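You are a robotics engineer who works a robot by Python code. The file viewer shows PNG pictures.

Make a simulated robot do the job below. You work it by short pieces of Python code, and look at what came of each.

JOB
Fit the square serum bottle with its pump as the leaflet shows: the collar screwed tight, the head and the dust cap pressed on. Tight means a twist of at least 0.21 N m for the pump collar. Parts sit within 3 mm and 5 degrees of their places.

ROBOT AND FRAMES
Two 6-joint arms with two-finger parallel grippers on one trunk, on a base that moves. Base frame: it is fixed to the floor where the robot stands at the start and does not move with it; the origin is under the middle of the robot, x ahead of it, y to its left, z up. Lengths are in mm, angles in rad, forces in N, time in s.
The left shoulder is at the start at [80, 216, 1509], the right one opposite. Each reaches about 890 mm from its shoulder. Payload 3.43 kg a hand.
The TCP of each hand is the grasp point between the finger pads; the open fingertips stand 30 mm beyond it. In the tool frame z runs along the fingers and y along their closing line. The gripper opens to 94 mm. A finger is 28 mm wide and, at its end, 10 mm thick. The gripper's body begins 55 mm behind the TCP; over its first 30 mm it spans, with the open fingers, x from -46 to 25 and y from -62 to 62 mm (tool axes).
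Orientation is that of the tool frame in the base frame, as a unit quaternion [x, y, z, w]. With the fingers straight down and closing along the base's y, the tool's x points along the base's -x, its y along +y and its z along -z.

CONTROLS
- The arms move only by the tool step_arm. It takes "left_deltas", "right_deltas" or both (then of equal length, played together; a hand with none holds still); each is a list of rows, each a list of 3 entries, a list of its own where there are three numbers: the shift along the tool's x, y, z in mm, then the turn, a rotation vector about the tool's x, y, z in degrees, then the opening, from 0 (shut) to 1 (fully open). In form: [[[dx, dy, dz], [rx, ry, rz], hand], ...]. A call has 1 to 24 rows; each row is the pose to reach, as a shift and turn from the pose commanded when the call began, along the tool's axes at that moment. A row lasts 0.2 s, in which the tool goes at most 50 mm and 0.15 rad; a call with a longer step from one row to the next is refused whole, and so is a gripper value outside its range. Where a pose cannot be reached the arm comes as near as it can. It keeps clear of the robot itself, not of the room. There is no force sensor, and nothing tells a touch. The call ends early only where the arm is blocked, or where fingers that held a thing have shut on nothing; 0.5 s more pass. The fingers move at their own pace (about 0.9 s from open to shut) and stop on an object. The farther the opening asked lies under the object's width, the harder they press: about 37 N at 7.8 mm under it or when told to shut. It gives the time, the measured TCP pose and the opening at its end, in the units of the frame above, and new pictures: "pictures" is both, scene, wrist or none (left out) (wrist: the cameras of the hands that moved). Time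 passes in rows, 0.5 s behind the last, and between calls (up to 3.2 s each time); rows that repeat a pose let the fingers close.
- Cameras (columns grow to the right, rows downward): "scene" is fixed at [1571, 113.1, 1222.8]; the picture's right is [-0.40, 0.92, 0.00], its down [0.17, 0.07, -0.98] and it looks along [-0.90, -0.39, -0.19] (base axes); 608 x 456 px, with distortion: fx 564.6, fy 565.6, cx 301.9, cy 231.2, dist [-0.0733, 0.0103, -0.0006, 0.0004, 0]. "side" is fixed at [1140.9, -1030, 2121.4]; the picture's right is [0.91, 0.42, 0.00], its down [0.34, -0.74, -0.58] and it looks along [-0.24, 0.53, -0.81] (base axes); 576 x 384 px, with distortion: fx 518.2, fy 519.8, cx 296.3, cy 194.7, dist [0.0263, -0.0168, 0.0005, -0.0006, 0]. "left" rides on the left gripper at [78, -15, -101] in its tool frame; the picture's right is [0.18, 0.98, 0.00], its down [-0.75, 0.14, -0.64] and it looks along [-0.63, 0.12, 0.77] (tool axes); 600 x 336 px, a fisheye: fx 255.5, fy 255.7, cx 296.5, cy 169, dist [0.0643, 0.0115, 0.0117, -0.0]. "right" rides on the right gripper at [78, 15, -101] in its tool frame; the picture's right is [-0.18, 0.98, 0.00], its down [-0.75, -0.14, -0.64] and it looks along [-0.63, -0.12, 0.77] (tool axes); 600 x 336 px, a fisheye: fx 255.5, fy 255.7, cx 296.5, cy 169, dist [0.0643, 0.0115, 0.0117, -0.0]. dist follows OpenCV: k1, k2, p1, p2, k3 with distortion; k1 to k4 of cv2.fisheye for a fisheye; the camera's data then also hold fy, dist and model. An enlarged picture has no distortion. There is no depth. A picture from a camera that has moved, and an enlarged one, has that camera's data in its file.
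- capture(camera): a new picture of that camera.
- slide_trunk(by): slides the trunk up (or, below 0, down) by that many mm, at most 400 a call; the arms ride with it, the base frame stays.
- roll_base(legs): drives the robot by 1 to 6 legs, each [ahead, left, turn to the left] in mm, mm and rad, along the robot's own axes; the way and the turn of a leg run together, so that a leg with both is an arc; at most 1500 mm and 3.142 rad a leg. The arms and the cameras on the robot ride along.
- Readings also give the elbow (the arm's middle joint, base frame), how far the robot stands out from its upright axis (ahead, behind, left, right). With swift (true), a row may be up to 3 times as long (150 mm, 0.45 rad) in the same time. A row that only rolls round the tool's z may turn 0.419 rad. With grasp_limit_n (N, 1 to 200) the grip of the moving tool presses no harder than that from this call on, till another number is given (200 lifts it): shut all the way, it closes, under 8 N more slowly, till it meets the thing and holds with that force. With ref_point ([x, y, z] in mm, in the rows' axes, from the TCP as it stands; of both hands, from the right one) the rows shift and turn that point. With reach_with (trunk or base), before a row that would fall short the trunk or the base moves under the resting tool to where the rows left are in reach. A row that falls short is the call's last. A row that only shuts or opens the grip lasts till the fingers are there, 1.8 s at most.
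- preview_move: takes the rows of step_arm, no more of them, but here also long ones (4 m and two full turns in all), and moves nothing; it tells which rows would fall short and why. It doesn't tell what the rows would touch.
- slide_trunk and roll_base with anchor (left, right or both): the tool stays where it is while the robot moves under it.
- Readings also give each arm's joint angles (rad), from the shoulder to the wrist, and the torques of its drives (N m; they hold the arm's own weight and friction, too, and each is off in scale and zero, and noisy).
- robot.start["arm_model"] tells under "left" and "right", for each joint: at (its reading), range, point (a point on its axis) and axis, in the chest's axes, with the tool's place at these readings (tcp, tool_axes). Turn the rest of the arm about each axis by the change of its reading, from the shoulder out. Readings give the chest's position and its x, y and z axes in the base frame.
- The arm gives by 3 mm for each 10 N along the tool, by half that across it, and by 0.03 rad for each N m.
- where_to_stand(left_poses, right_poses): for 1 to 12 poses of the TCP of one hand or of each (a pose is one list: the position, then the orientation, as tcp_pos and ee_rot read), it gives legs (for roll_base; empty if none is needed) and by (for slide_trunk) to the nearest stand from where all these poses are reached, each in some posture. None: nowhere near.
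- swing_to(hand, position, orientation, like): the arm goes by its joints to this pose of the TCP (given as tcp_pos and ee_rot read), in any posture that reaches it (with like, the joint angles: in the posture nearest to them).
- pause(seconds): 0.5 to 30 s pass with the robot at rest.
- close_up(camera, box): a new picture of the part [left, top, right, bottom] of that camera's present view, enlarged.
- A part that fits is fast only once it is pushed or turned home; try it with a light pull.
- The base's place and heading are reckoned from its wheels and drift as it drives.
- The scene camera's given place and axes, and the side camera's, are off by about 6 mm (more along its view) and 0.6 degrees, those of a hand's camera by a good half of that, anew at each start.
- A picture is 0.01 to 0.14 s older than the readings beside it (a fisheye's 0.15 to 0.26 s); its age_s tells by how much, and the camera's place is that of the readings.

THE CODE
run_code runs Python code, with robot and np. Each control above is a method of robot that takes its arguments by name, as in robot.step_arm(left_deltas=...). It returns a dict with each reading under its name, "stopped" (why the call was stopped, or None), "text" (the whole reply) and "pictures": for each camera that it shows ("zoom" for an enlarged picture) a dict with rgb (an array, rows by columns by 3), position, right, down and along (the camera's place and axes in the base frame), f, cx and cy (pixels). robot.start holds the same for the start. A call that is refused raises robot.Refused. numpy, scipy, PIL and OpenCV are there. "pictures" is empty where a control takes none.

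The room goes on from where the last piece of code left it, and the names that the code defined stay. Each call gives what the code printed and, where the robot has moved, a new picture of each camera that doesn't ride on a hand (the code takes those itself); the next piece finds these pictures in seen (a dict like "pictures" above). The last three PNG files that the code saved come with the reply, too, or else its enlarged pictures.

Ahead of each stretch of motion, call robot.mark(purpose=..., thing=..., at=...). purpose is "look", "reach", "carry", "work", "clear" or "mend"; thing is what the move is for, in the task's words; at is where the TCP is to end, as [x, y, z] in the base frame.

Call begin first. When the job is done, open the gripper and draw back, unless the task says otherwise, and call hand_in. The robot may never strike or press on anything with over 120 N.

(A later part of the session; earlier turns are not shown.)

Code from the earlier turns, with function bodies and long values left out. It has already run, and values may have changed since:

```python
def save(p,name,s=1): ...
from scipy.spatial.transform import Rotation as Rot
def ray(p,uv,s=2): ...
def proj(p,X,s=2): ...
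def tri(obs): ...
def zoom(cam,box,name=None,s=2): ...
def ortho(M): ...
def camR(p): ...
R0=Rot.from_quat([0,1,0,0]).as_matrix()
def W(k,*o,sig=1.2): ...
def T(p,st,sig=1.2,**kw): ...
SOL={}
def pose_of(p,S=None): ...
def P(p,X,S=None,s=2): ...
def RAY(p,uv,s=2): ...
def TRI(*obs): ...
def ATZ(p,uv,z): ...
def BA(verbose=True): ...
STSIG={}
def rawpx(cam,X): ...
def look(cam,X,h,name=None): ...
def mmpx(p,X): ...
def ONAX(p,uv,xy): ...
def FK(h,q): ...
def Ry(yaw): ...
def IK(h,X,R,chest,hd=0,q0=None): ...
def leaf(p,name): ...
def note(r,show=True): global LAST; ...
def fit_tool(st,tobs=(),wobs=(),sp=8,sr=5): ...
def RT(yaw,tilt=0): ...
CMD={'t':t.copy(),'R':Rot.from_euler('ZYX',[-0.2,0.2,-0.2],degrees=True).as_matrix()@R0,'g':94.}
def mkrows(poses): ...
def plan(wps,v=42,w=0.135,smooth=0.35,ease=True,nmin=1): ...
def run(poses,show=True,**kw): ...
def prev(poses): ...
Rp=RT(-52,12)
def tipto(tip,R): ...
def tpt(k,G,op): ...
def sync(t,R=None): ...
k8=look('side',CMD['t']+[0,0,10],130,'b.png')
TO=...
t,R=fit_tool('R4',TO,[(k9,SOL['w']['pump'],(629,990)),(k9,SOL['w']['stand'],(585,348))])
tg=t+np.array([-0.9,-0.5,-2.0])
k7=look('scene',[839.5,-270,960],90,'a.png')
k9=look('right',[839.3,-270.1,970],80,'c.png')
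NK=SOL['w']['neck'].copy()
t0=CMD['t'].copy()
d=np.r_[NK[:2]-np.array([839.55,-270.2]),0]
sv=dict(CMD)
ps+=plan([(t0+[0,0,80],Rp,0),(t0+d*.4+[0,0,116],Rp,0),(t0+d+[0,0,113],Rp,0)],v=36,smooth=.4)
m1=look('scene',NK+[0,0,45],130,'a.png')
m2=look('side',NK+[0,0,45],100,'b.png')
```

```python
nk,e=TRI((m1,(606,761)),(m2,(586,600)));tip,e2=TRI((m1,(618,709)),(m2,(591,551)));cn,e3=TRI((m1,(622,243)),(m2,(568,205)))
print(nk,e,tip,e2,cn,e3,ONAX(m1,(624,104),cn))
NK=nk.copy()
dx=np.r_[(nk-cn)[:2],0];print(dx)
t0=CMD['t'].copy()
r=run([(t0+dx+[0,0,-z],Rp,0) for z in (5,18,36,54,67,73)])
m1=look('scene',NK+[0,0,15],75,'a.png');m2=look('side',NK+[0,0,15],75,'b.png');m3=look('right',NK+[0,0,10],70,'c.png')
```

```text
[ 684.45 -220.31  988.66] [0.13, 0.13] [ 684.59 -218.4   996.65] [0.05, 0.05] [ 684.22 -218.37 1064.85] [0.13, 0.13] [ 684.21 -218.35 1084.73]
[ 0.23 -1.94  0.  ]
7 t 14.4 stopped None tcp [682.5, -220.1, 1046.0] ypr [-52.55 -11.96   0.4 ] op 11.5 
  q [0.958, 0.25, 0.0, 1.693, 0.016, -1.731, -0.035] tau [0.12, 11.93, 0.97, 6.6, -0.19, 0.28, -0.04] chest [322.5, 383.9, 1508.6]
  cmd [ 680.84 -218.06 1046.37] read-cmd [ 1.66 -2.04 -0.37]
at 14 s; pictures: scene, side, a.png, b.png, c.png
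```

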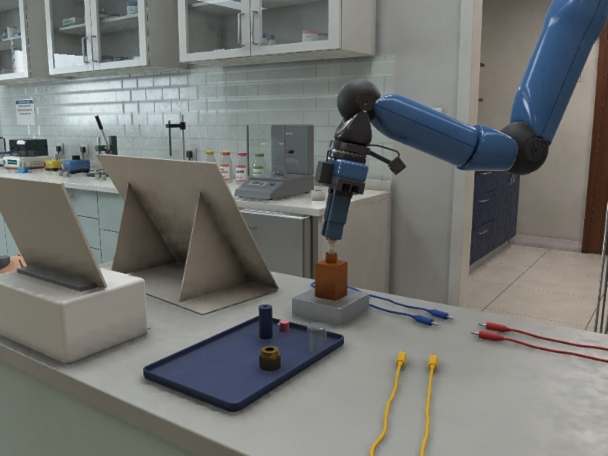

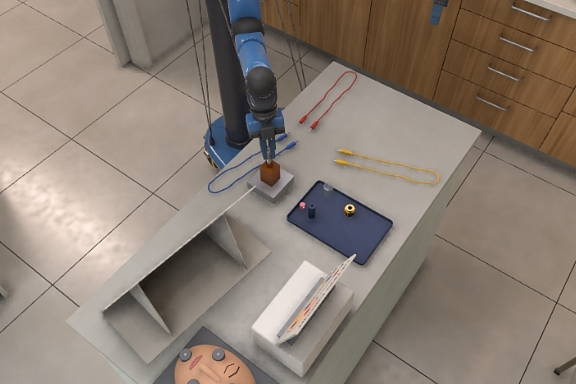

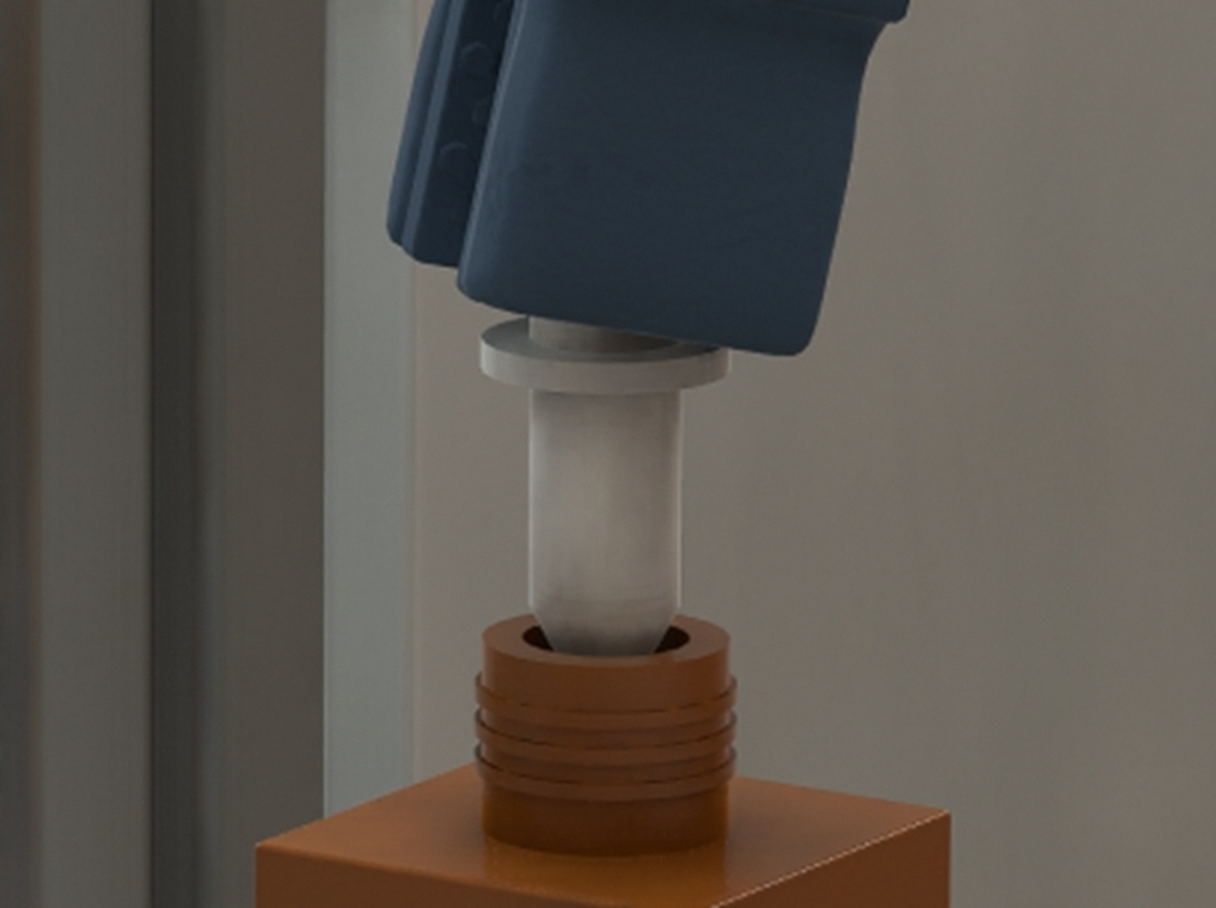

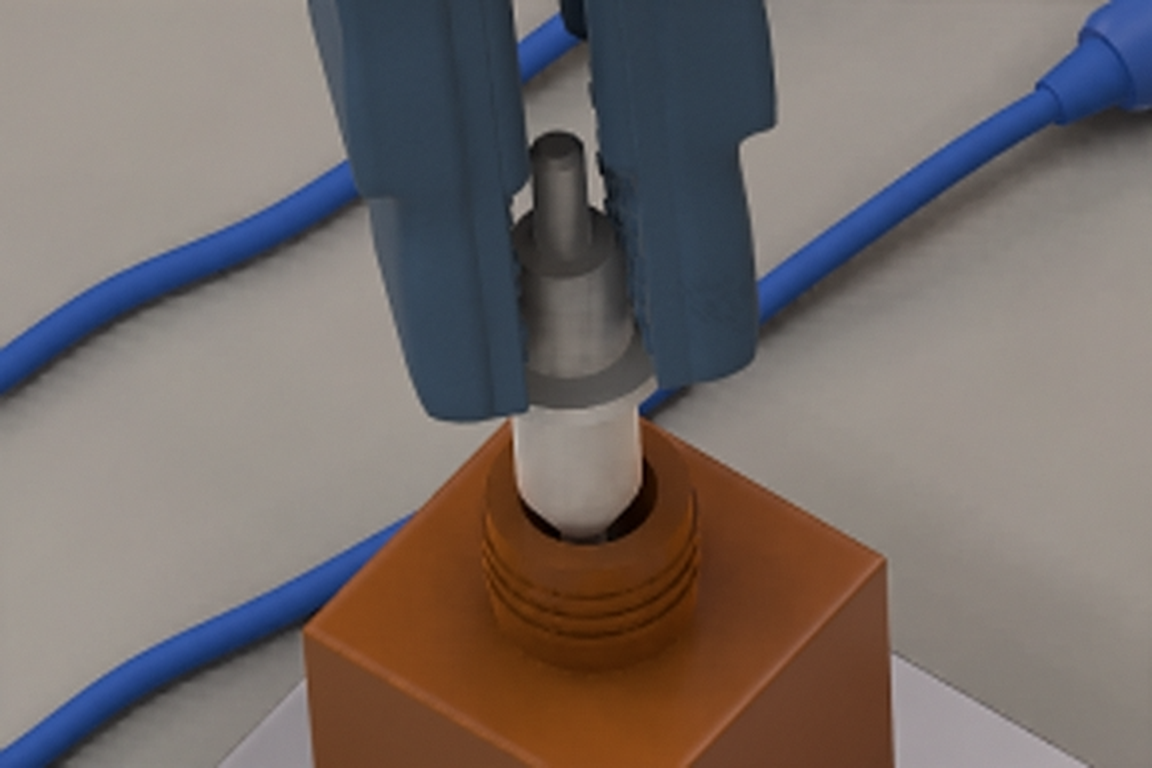

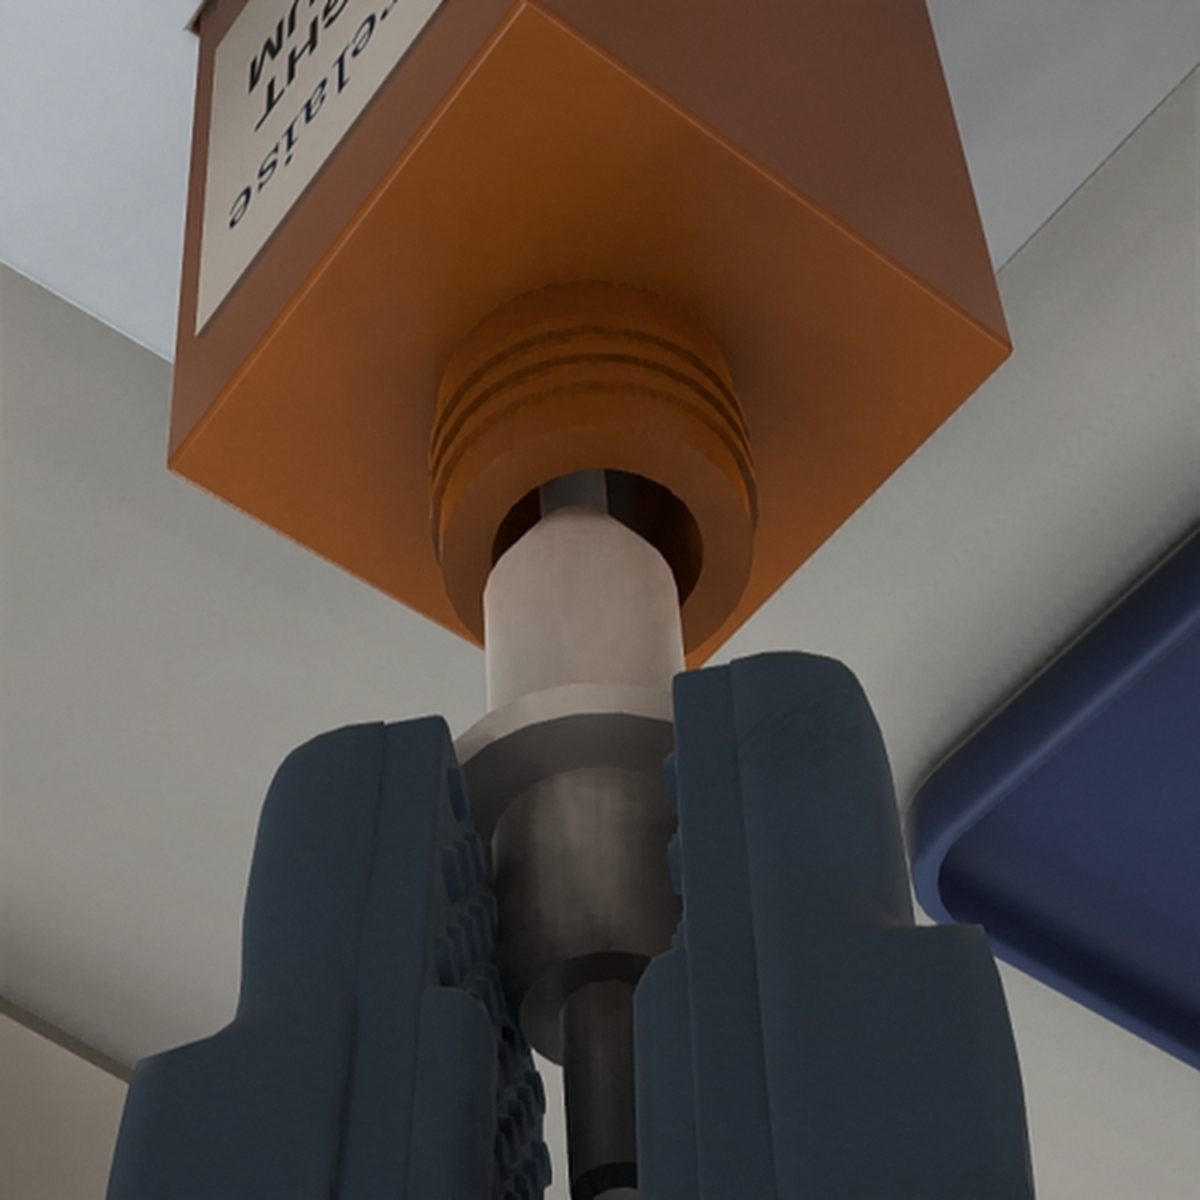

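```python
cn,e3=TRI((m1,(605,605)),(m2,(579,472)));print(cn,e3,ONAX(m1,(606,368),cn))
dx=np.r_[(NK-cn)[:2],0];print(dx)
t0=CMD['t'].copy()
r=run([(t0+dx+[0,0,-z],Rp,0) for z in (3,10,17,22,24)])
m1=look('scene',NK+[0,0,10],75,'a.png');m2=look('side',NK+[0,0,10],75,'b.png')
```

```text
[ 683.68 -220.58  990.98] [0.04, 0.04] [ 683.69 -220.62 1010.97]
[0.77 0.27 0.  ]
8 t 15.6 stopped None tcp [681.9, -218.3, 1023.9] ypr [-52.55 -12.22   0.4 ] op 11.5 
  q [0.955, 0.234, 0.0, 1.639, 0.014, -1.662, -0.033] tau [0.35, 10.31, 1.05, 4.55, -0.13, 0.17, -0.1] chest [322.8, 383.2, 1507.9]
  cmd [ 681.61 -217.79 1022.37] read-cmd [ 0.29 -0.51  1.53]
at 16 s; pictures: scene, side, a.png, b.png
```

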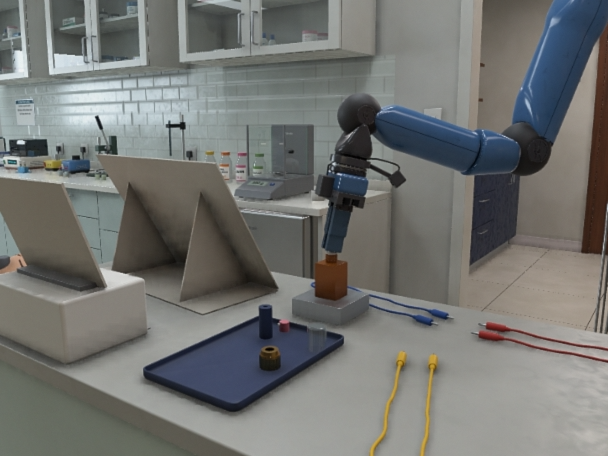

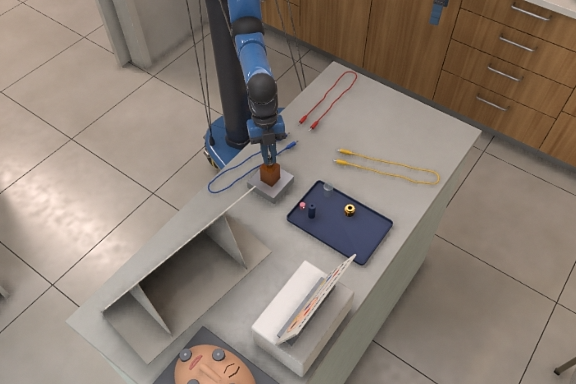

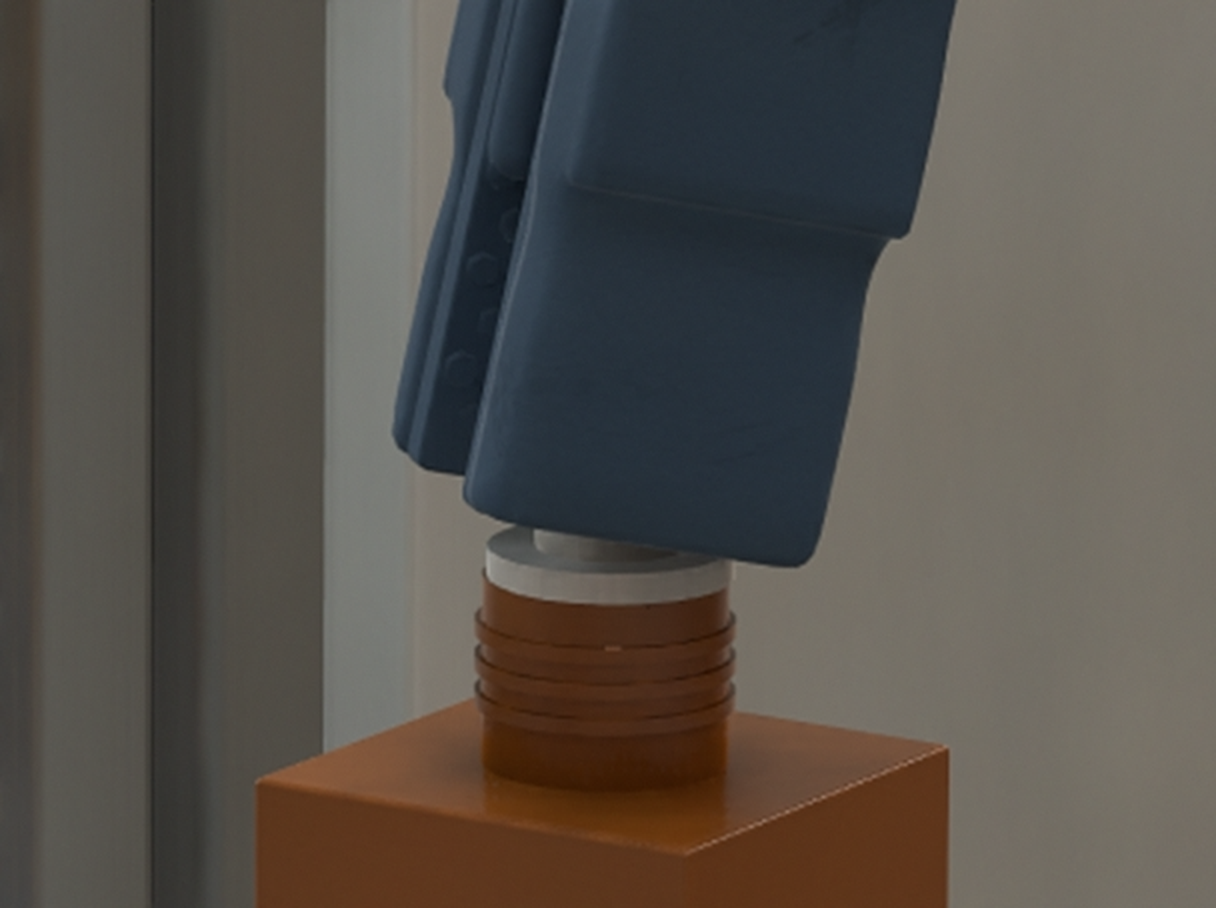

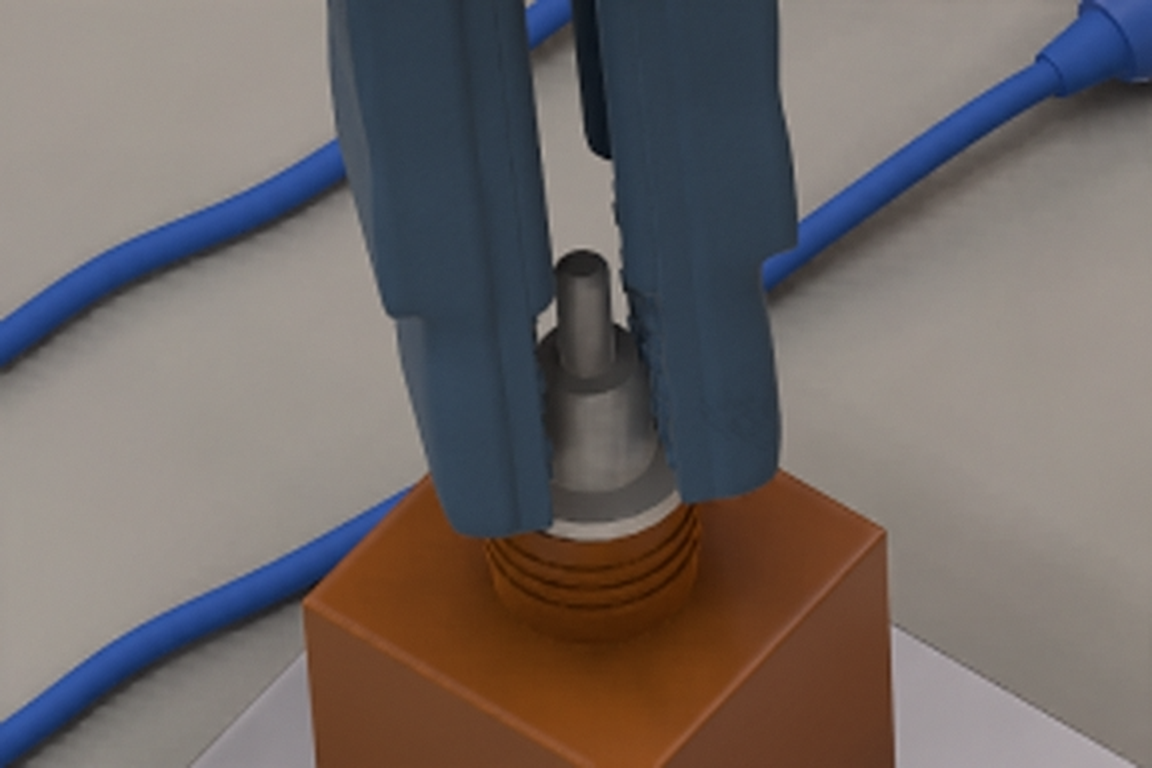

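```python
CO=SOL['w']['collar'].copy()
t0=CMD['t'].copy()
robot.mark(purpose='clear',thing='pump',at=(t0+[0,0,40]).round(1).tolist())
r=run([(t0,Rp,30)])
robot.mark(purpose='reach',thing='collar',at=[CO[0],CO[1],916.5])
Rc=RT(28)
ps=plan([(t0+[0,0,44],Rp,36),([CO[0],CO[1],1183],Rc,50)],v=42,w=0.145,smooth=.25)
prev(ps)
r=run(ps)
m1=look('scene',NK+[0,0,10],75,'a.png');m2=look('side',NK+[0,0,10],75,'b.png')
```

```text
9 t 16.4 stopped None tcp [683.2, -217.9, 1020.8] ypr [-52.55 -12.22   0.4 ] op 30.3 
  q [0.953, 0.232, 0.0, 1.637, 0.014, -1.658, -0.031] tau [0.93, 12.44, 0.85, 6.58, -0.13, 0.15, -0.12] chest [323.1, 383.8, 1508.2]
  cmd [ 681.61 -217.79 1022.37] read-cmd [ 1.59 -0.11 -1.57]
13 every row is in reach
10 t 19.5 stopped None tcp [934.9, -218.9, 1185.5] ypr [28.02 -0.19 -0.17] op 48.9 
  q [0.635, 1.07, 0.0, 0.691, 0.003, -1.754, -1.119] tau [0.66, 23.2, 0.71, 6.73, -0.15, -0.02, -0.07] chest [323.0, 384.0, 1508.2]
  cmd [ 933.08 -215.76 1183.  ] read-cmd [ 1.82 -3.14  2.5 ]
at 19 s; pictures: scene, side, a.png, b.png
```

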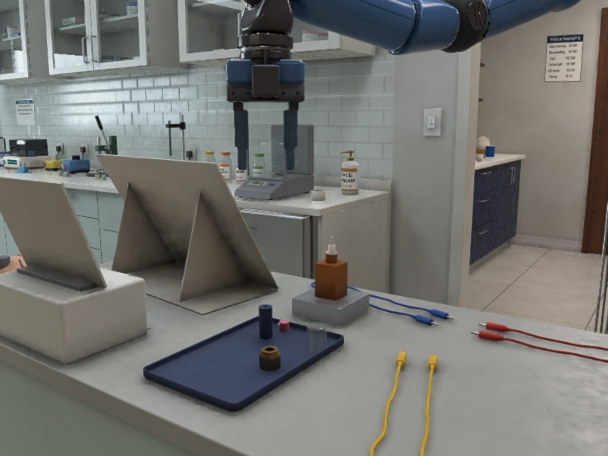

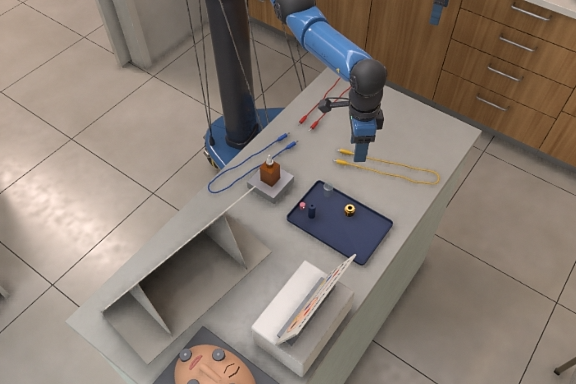

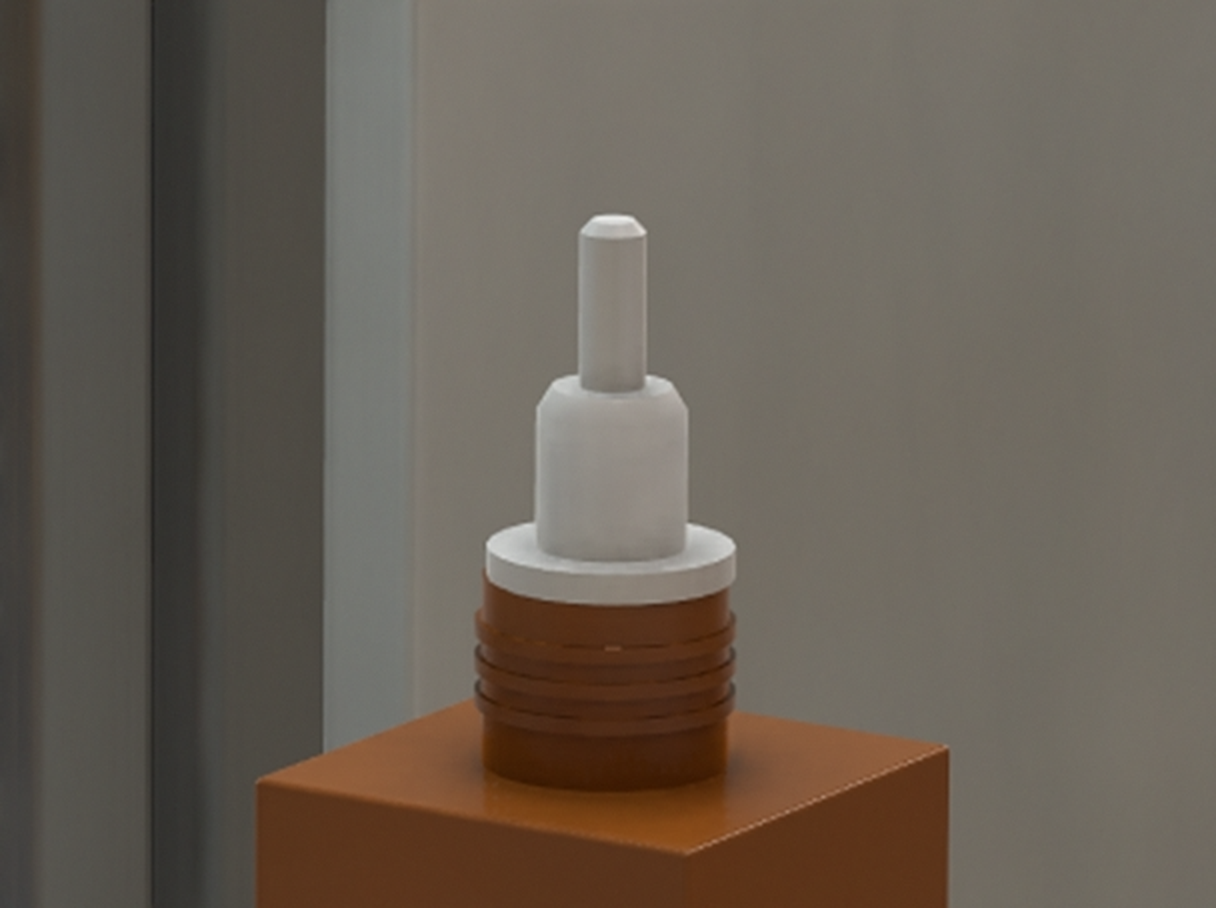

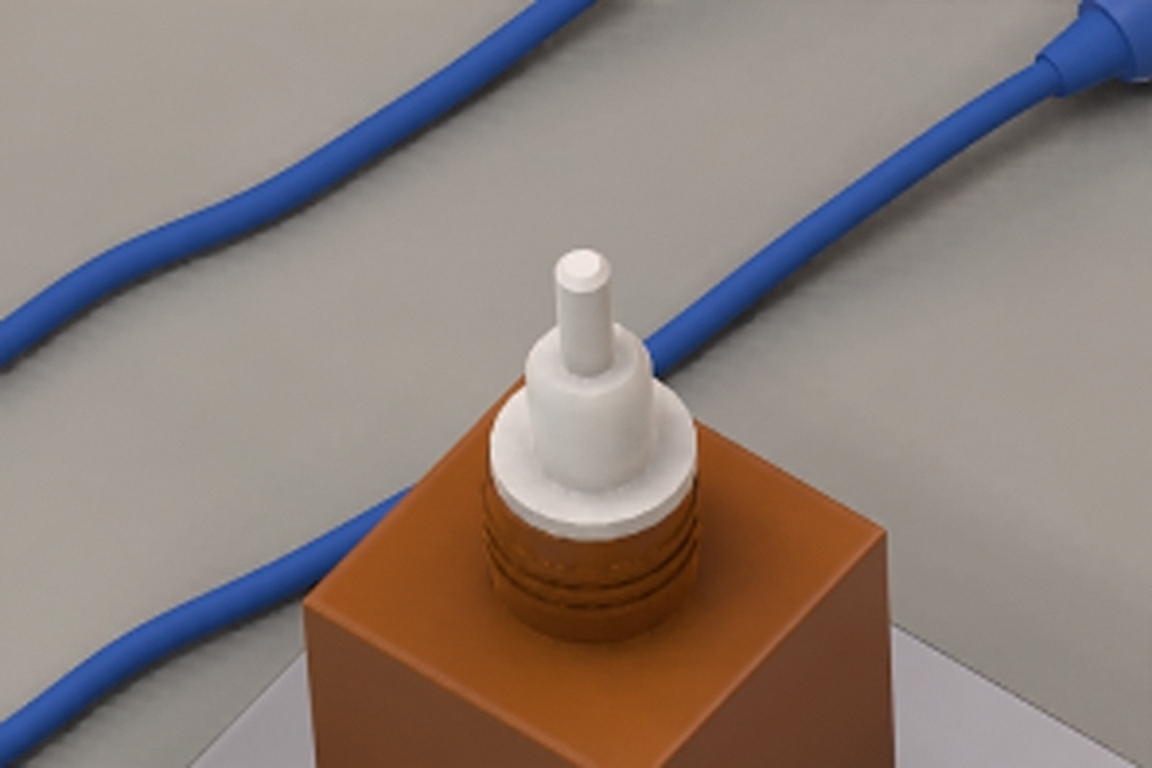

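```python
STEM,e=TRI((m1,(613,219)),(m2,(583,264)));print(STEM,e)
r=note(robot.slide_trunk(by=-245));CMD['t']=CMD['t']+[0,0,-245];print(r['left_tcp_pos'])
k7=look('scene',CMD['t']+[0,0,12],140,'a.png');k8=look('side',CMD['t']+[0,0,10],130,'b.png');k9=look('right',CO,80,'c.png')
```

```text
[ 684.88 -219.74 1018.39] [0.15, 0.15]
11 t 23.1 stopped None tcp [934.3, -218.7, 941.6] ypr [28.02 -0.42 -0.22] op 48.9 
  q [0.635, 1.07, 0.0, 0.691, 0.003, -1.754, -1.117] tau [0.85, 22.17, 0.76, 6.19, -0.16, 0.13, -0.16] chest [322.4, 383.0, 1264.6]
[951.2, 460.7, 896.9]
at 23 s; pictures: scene, side, a.png, b.png, c.png
```

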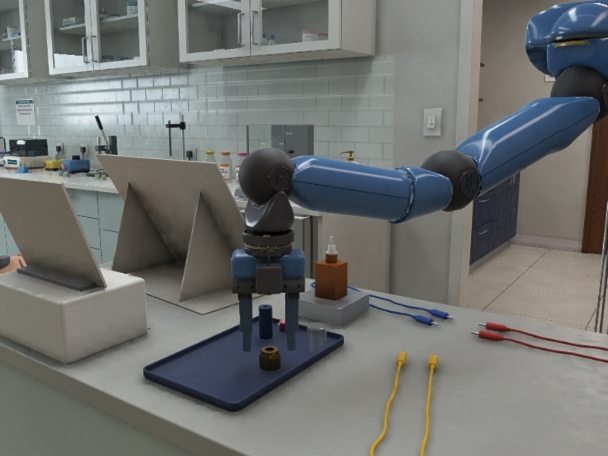

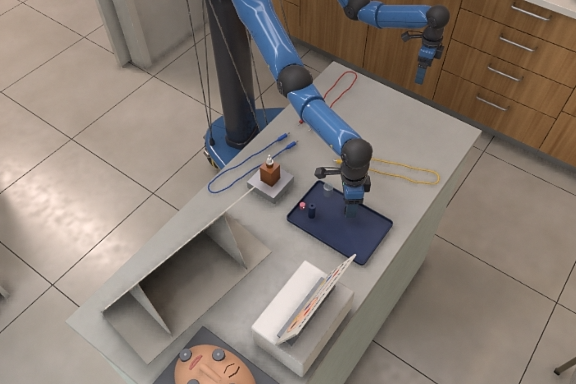

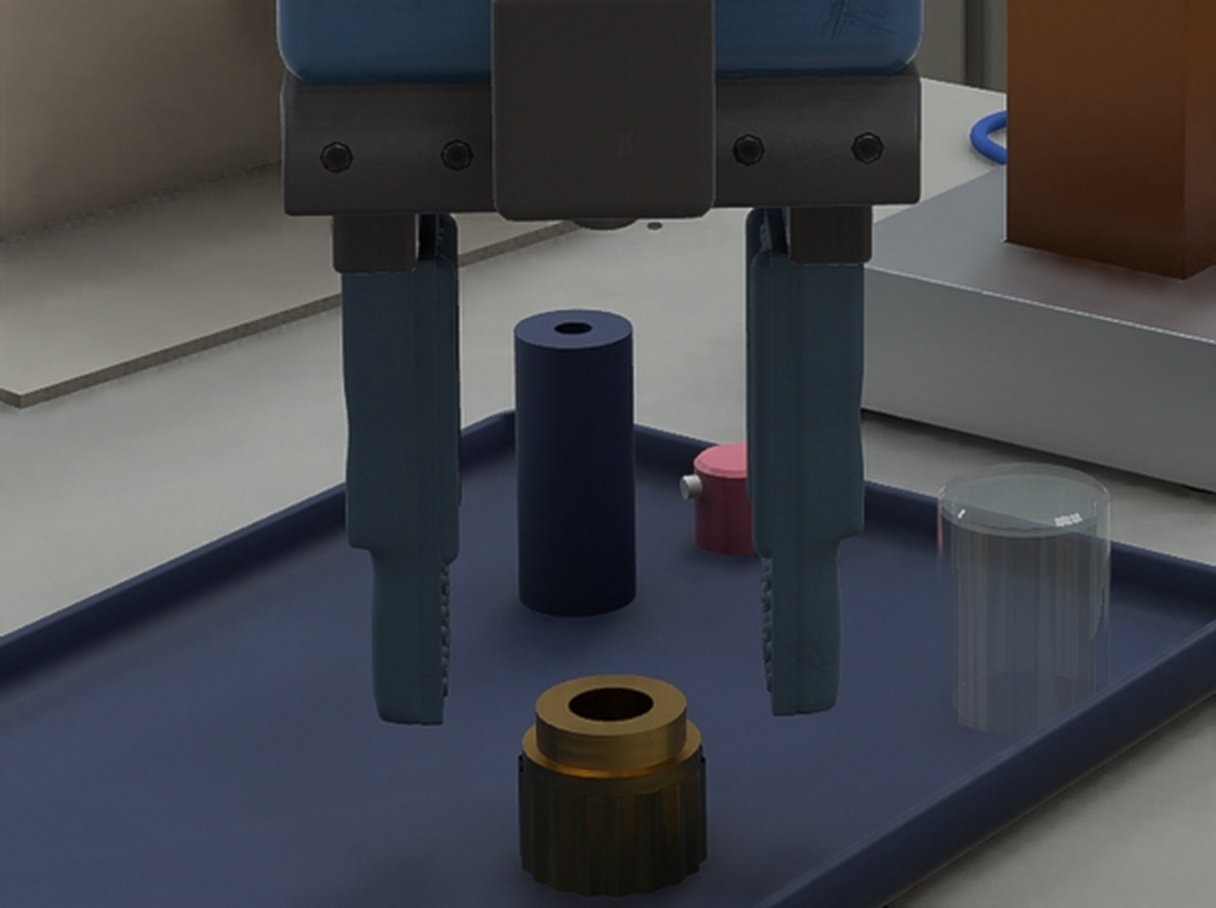

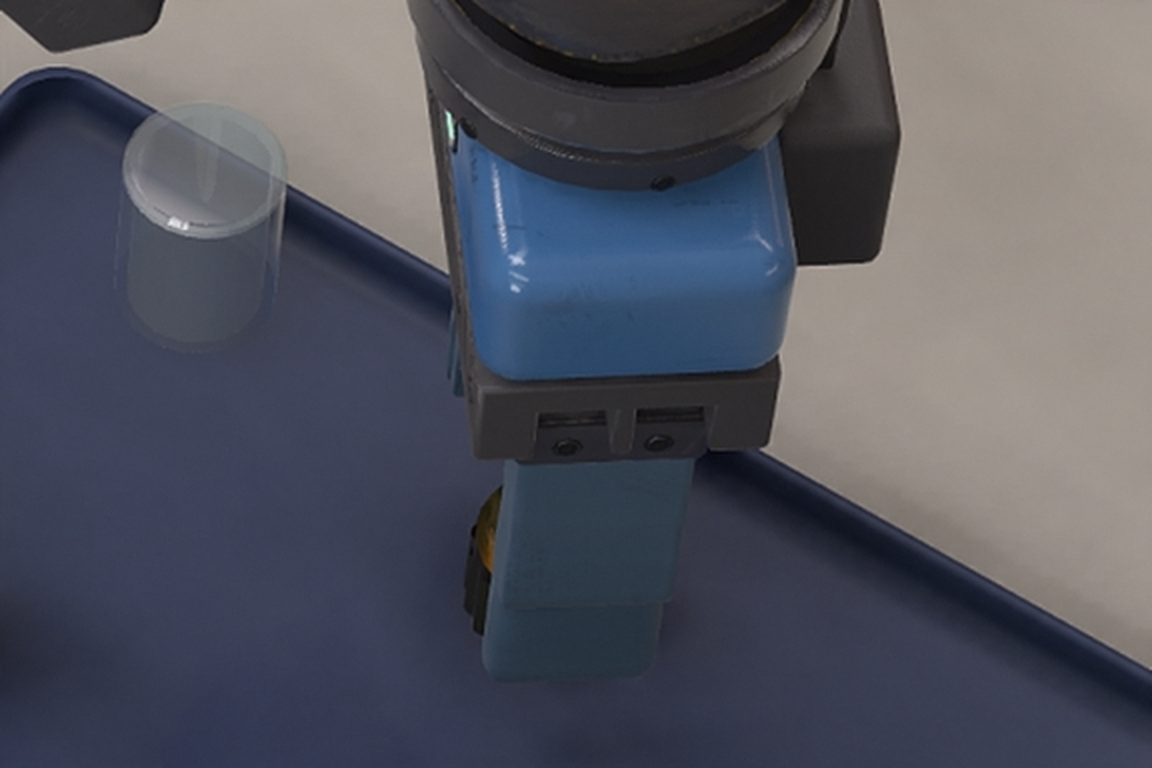

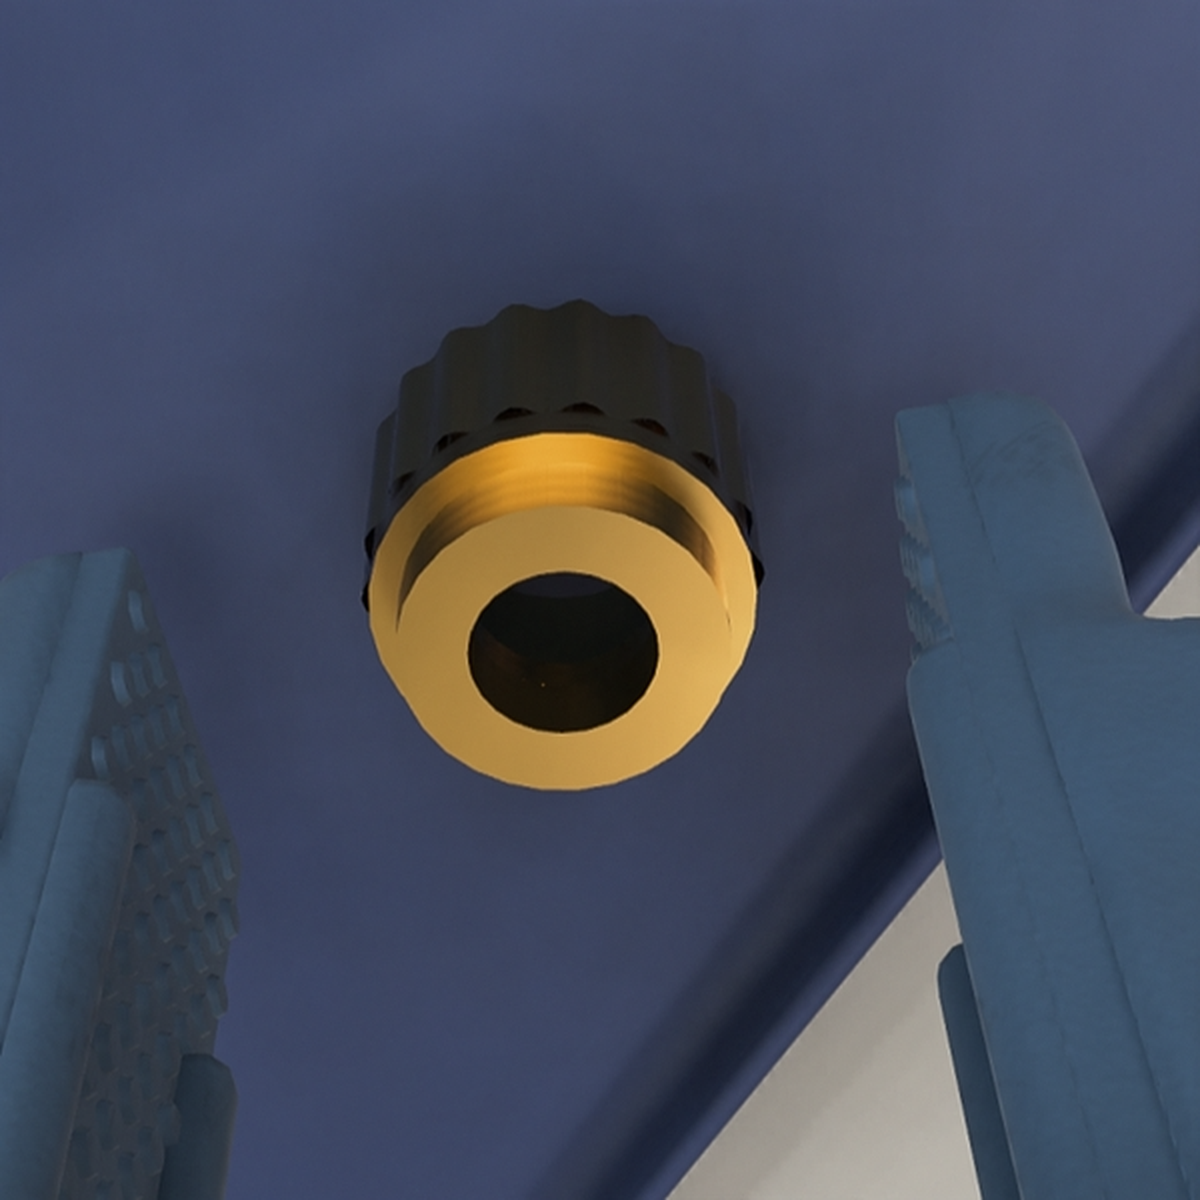

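```python
T(k7,'R11',bmm=(336,157),amm=(456,155),amp=(748,149),bmp=(867,147),rmm=(286,215),rmp=(919,203),fmm=(442,723),fmp=(773,714))
T(k8,'R11',spm=(567,447),smm=(658,442),rpm=(474,459),rmm=(769,446))
T(k9,'R11',sig=3,fpm=(128,547),fpp=(896,412),fmm=(239,868))
W('collar',(k7,(611,703)));W('collar',(k9,(563,652)),sig=2.5)
STSIG['R11']=([6,6,1],[3,3,8])
BA(False)
t,R=SOL['st']['R11'];CO=SOL['w']['collar'];print(t,Rot.from_matrix(R@R0.T).as_euler('ZYX',degrees=True),'tip',t+30*R[:,2],'collar',CO,R.T@(CO-t))
print(SOL['cam']['right'][0],[ (k,SOL['w'][k].round(2)) for k in('neck','head','cap')])
```

```text
[ 931.553 -217.13   941.424] [27.641 -0.378 -0.283] tip [ 931.797 -217.169  911.425] collar [ 933.01  -215.669  908.861] [-1.754  0.779 32.572]
[  84.987   15.326 -104.082] [('neck', array([ 684.32, -220.16,  988.52])), ('head', array([ 803.79, -255.47,  899.09])), ('cap', array([ 851.18, -179.65,  920.04]))]
at 23 s; pictures: none, as the robot has not moved
```

```python
sync(t,R)
Rc=RT(27.7)
r=run(plan([([CO[0],CO[1],917],Rc,40)],v=14,nmin=3))
k7=look('scene',CMD['t']+[0,0,20],130,'a.png');k8=look('side',CMD['t']+[0,0,10],130,'b.png');k9=look('right',CO,80,'c.png')
```

```text
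12 t 24.4 stopped None tcp [936.3, -217.4, 914.2] ypr [27.88  0.14  0.39] op 42.5 
  q [0.63, 1.087, 0.0, 0.574, 0.0, -1.669, -1.114] tau [0.15, 23.01, 0.68, 5.95, -0.24, 0.08, -0.11] chest [322.7, 382.9, 1264.5]
  cmd [ 933.01 -215.67  917.  ] read-cmd [ 3.29 -1.73 -2.8 ]
at 24 s; pictures: scene, side, a.png, b.png, c.png
```

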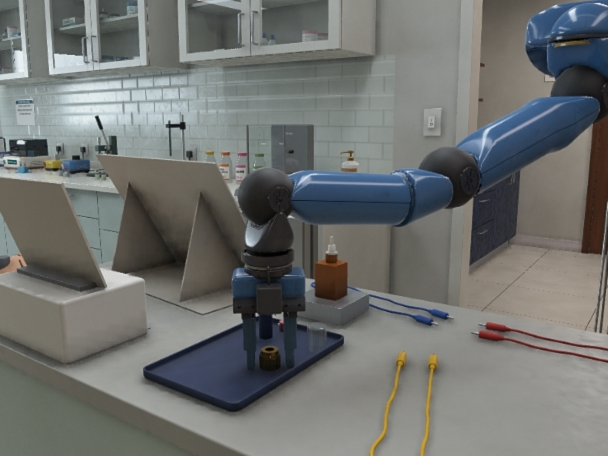

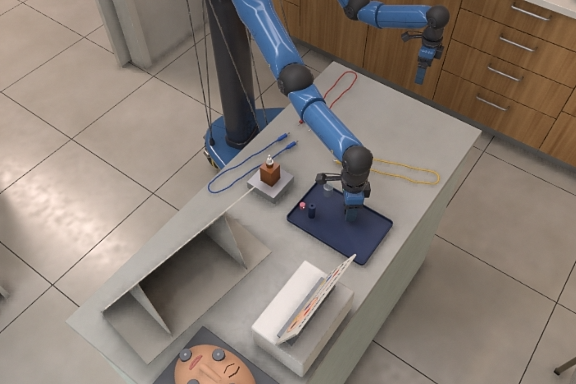

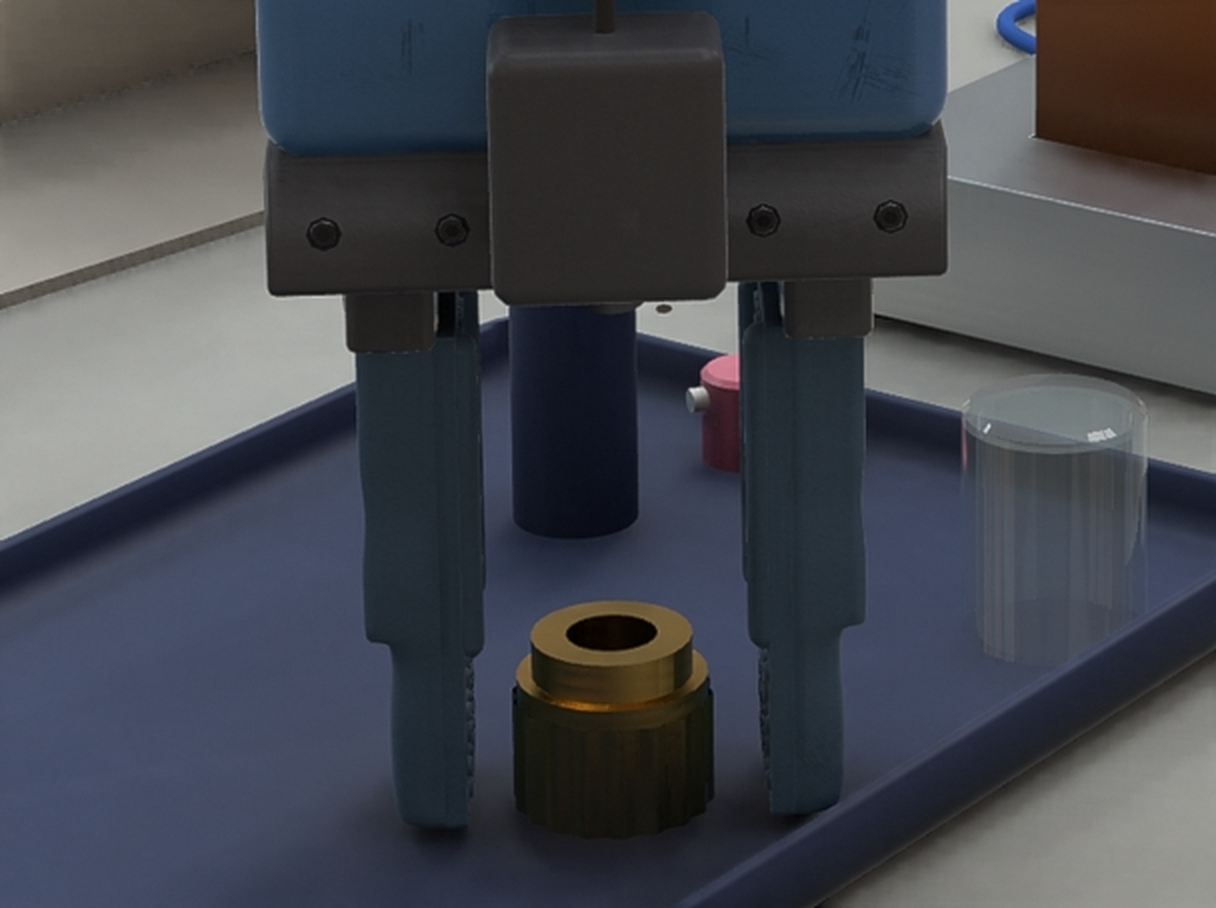

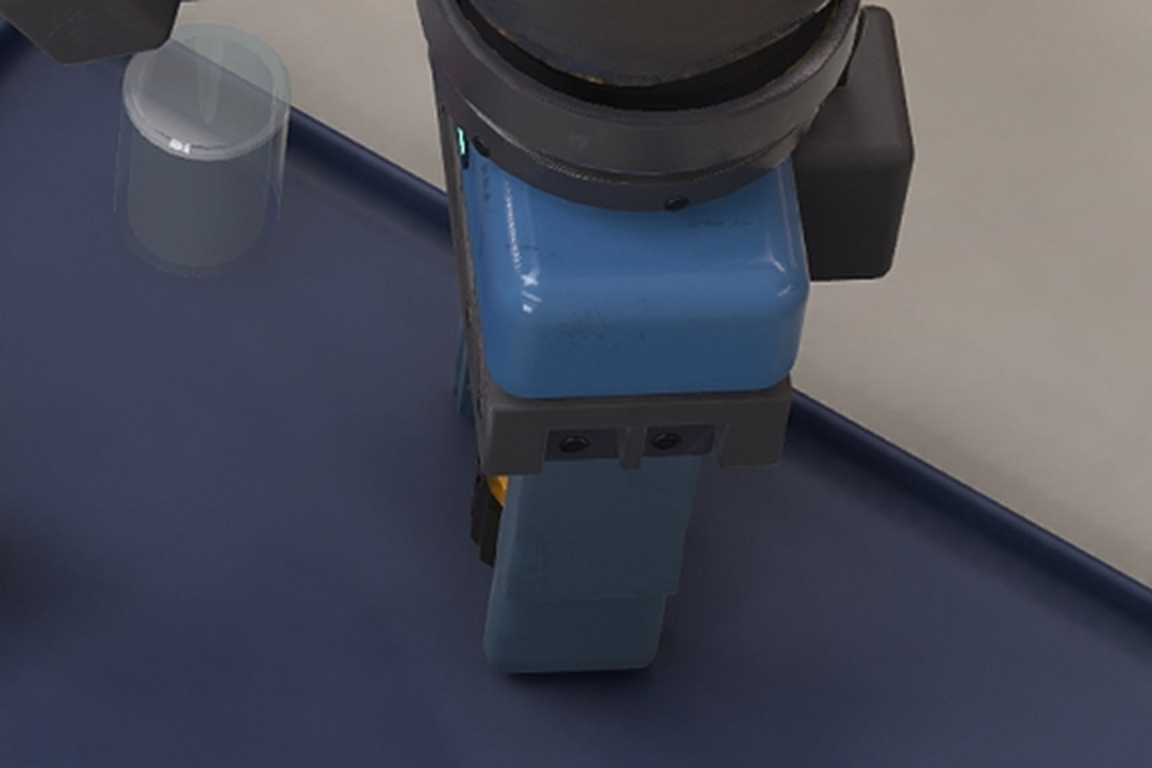

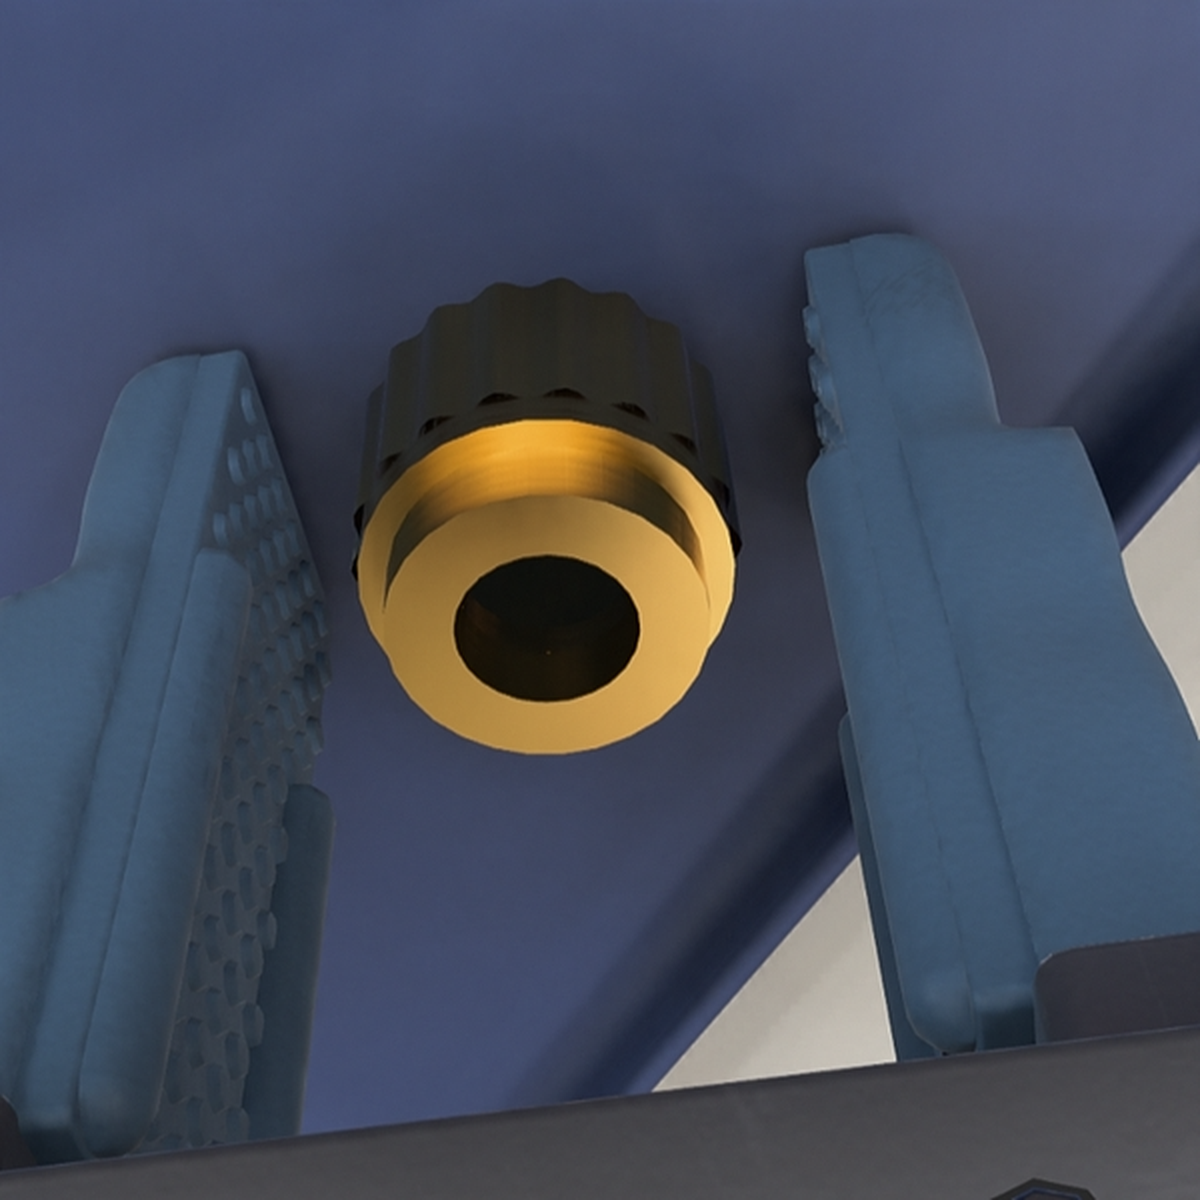

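```python
TO=[(k7,dict(bmm=(323,234),amm=(451,230),amp=(763,220),bmp=(891,216),rmm=(270,295),rmp=(946,272))),(k8,dict(spm=(574,443),smm=(666,439),rpm=(486,476),rmm=(781,462)))]
t,R=fit_tool('R12',TO,[(k9,CO,(547,628))]);print('collar in tool',R.T@(CO-t))
sync(t)
tg=np.array([CO[0],CO[1],916.5])
print(tg-t)
r=run([(tg,Rc,36),(tg,Rc,0)],grasp_limit_n=22)
k7=look('scene',CMD['t']+[0,0,20],130,'a.png');k9=look('right',CO,80,'c.png')
```

```text
true [ 932.65 -215.28  916.02] ypr [27.85  0.48  0.47] off [-3.65  2.12  1.82 -1.49  5.85 -0.5 ] res [ 0.7  0.1  1.  -0.2  0.5 -0.6 -0.1 -0.8  0.5  0.7 -0.   0.4  0.8  1.2
  0.5  1.5 -0.4 -1.2 -1.8  0.6  0.7 -1. ]
collar in tool [-0.19  -0.572  7.154]
[ 0.356 -0.393  0.48 ]
13 t 25.2 stopped None tcp [936.6, -216.5, 915.8] ypr [28.02  0.31  0.19] op 28.7 
  q [0.628, 1.087, 0.0, 0.578, -0.003, -1.667, -1.114] tau [0.77, 23.23, 0.95, 5.9, -0.18, 0.05, -0.12] chest [322.9, 382.9, 1264.5]
  cmd [ 933.01 -215.67  916.5 ] read-cmd [ 3.59 -0.83 -0.7 ]
at 25 s; pictures: scene, side, a.png, c.png
```

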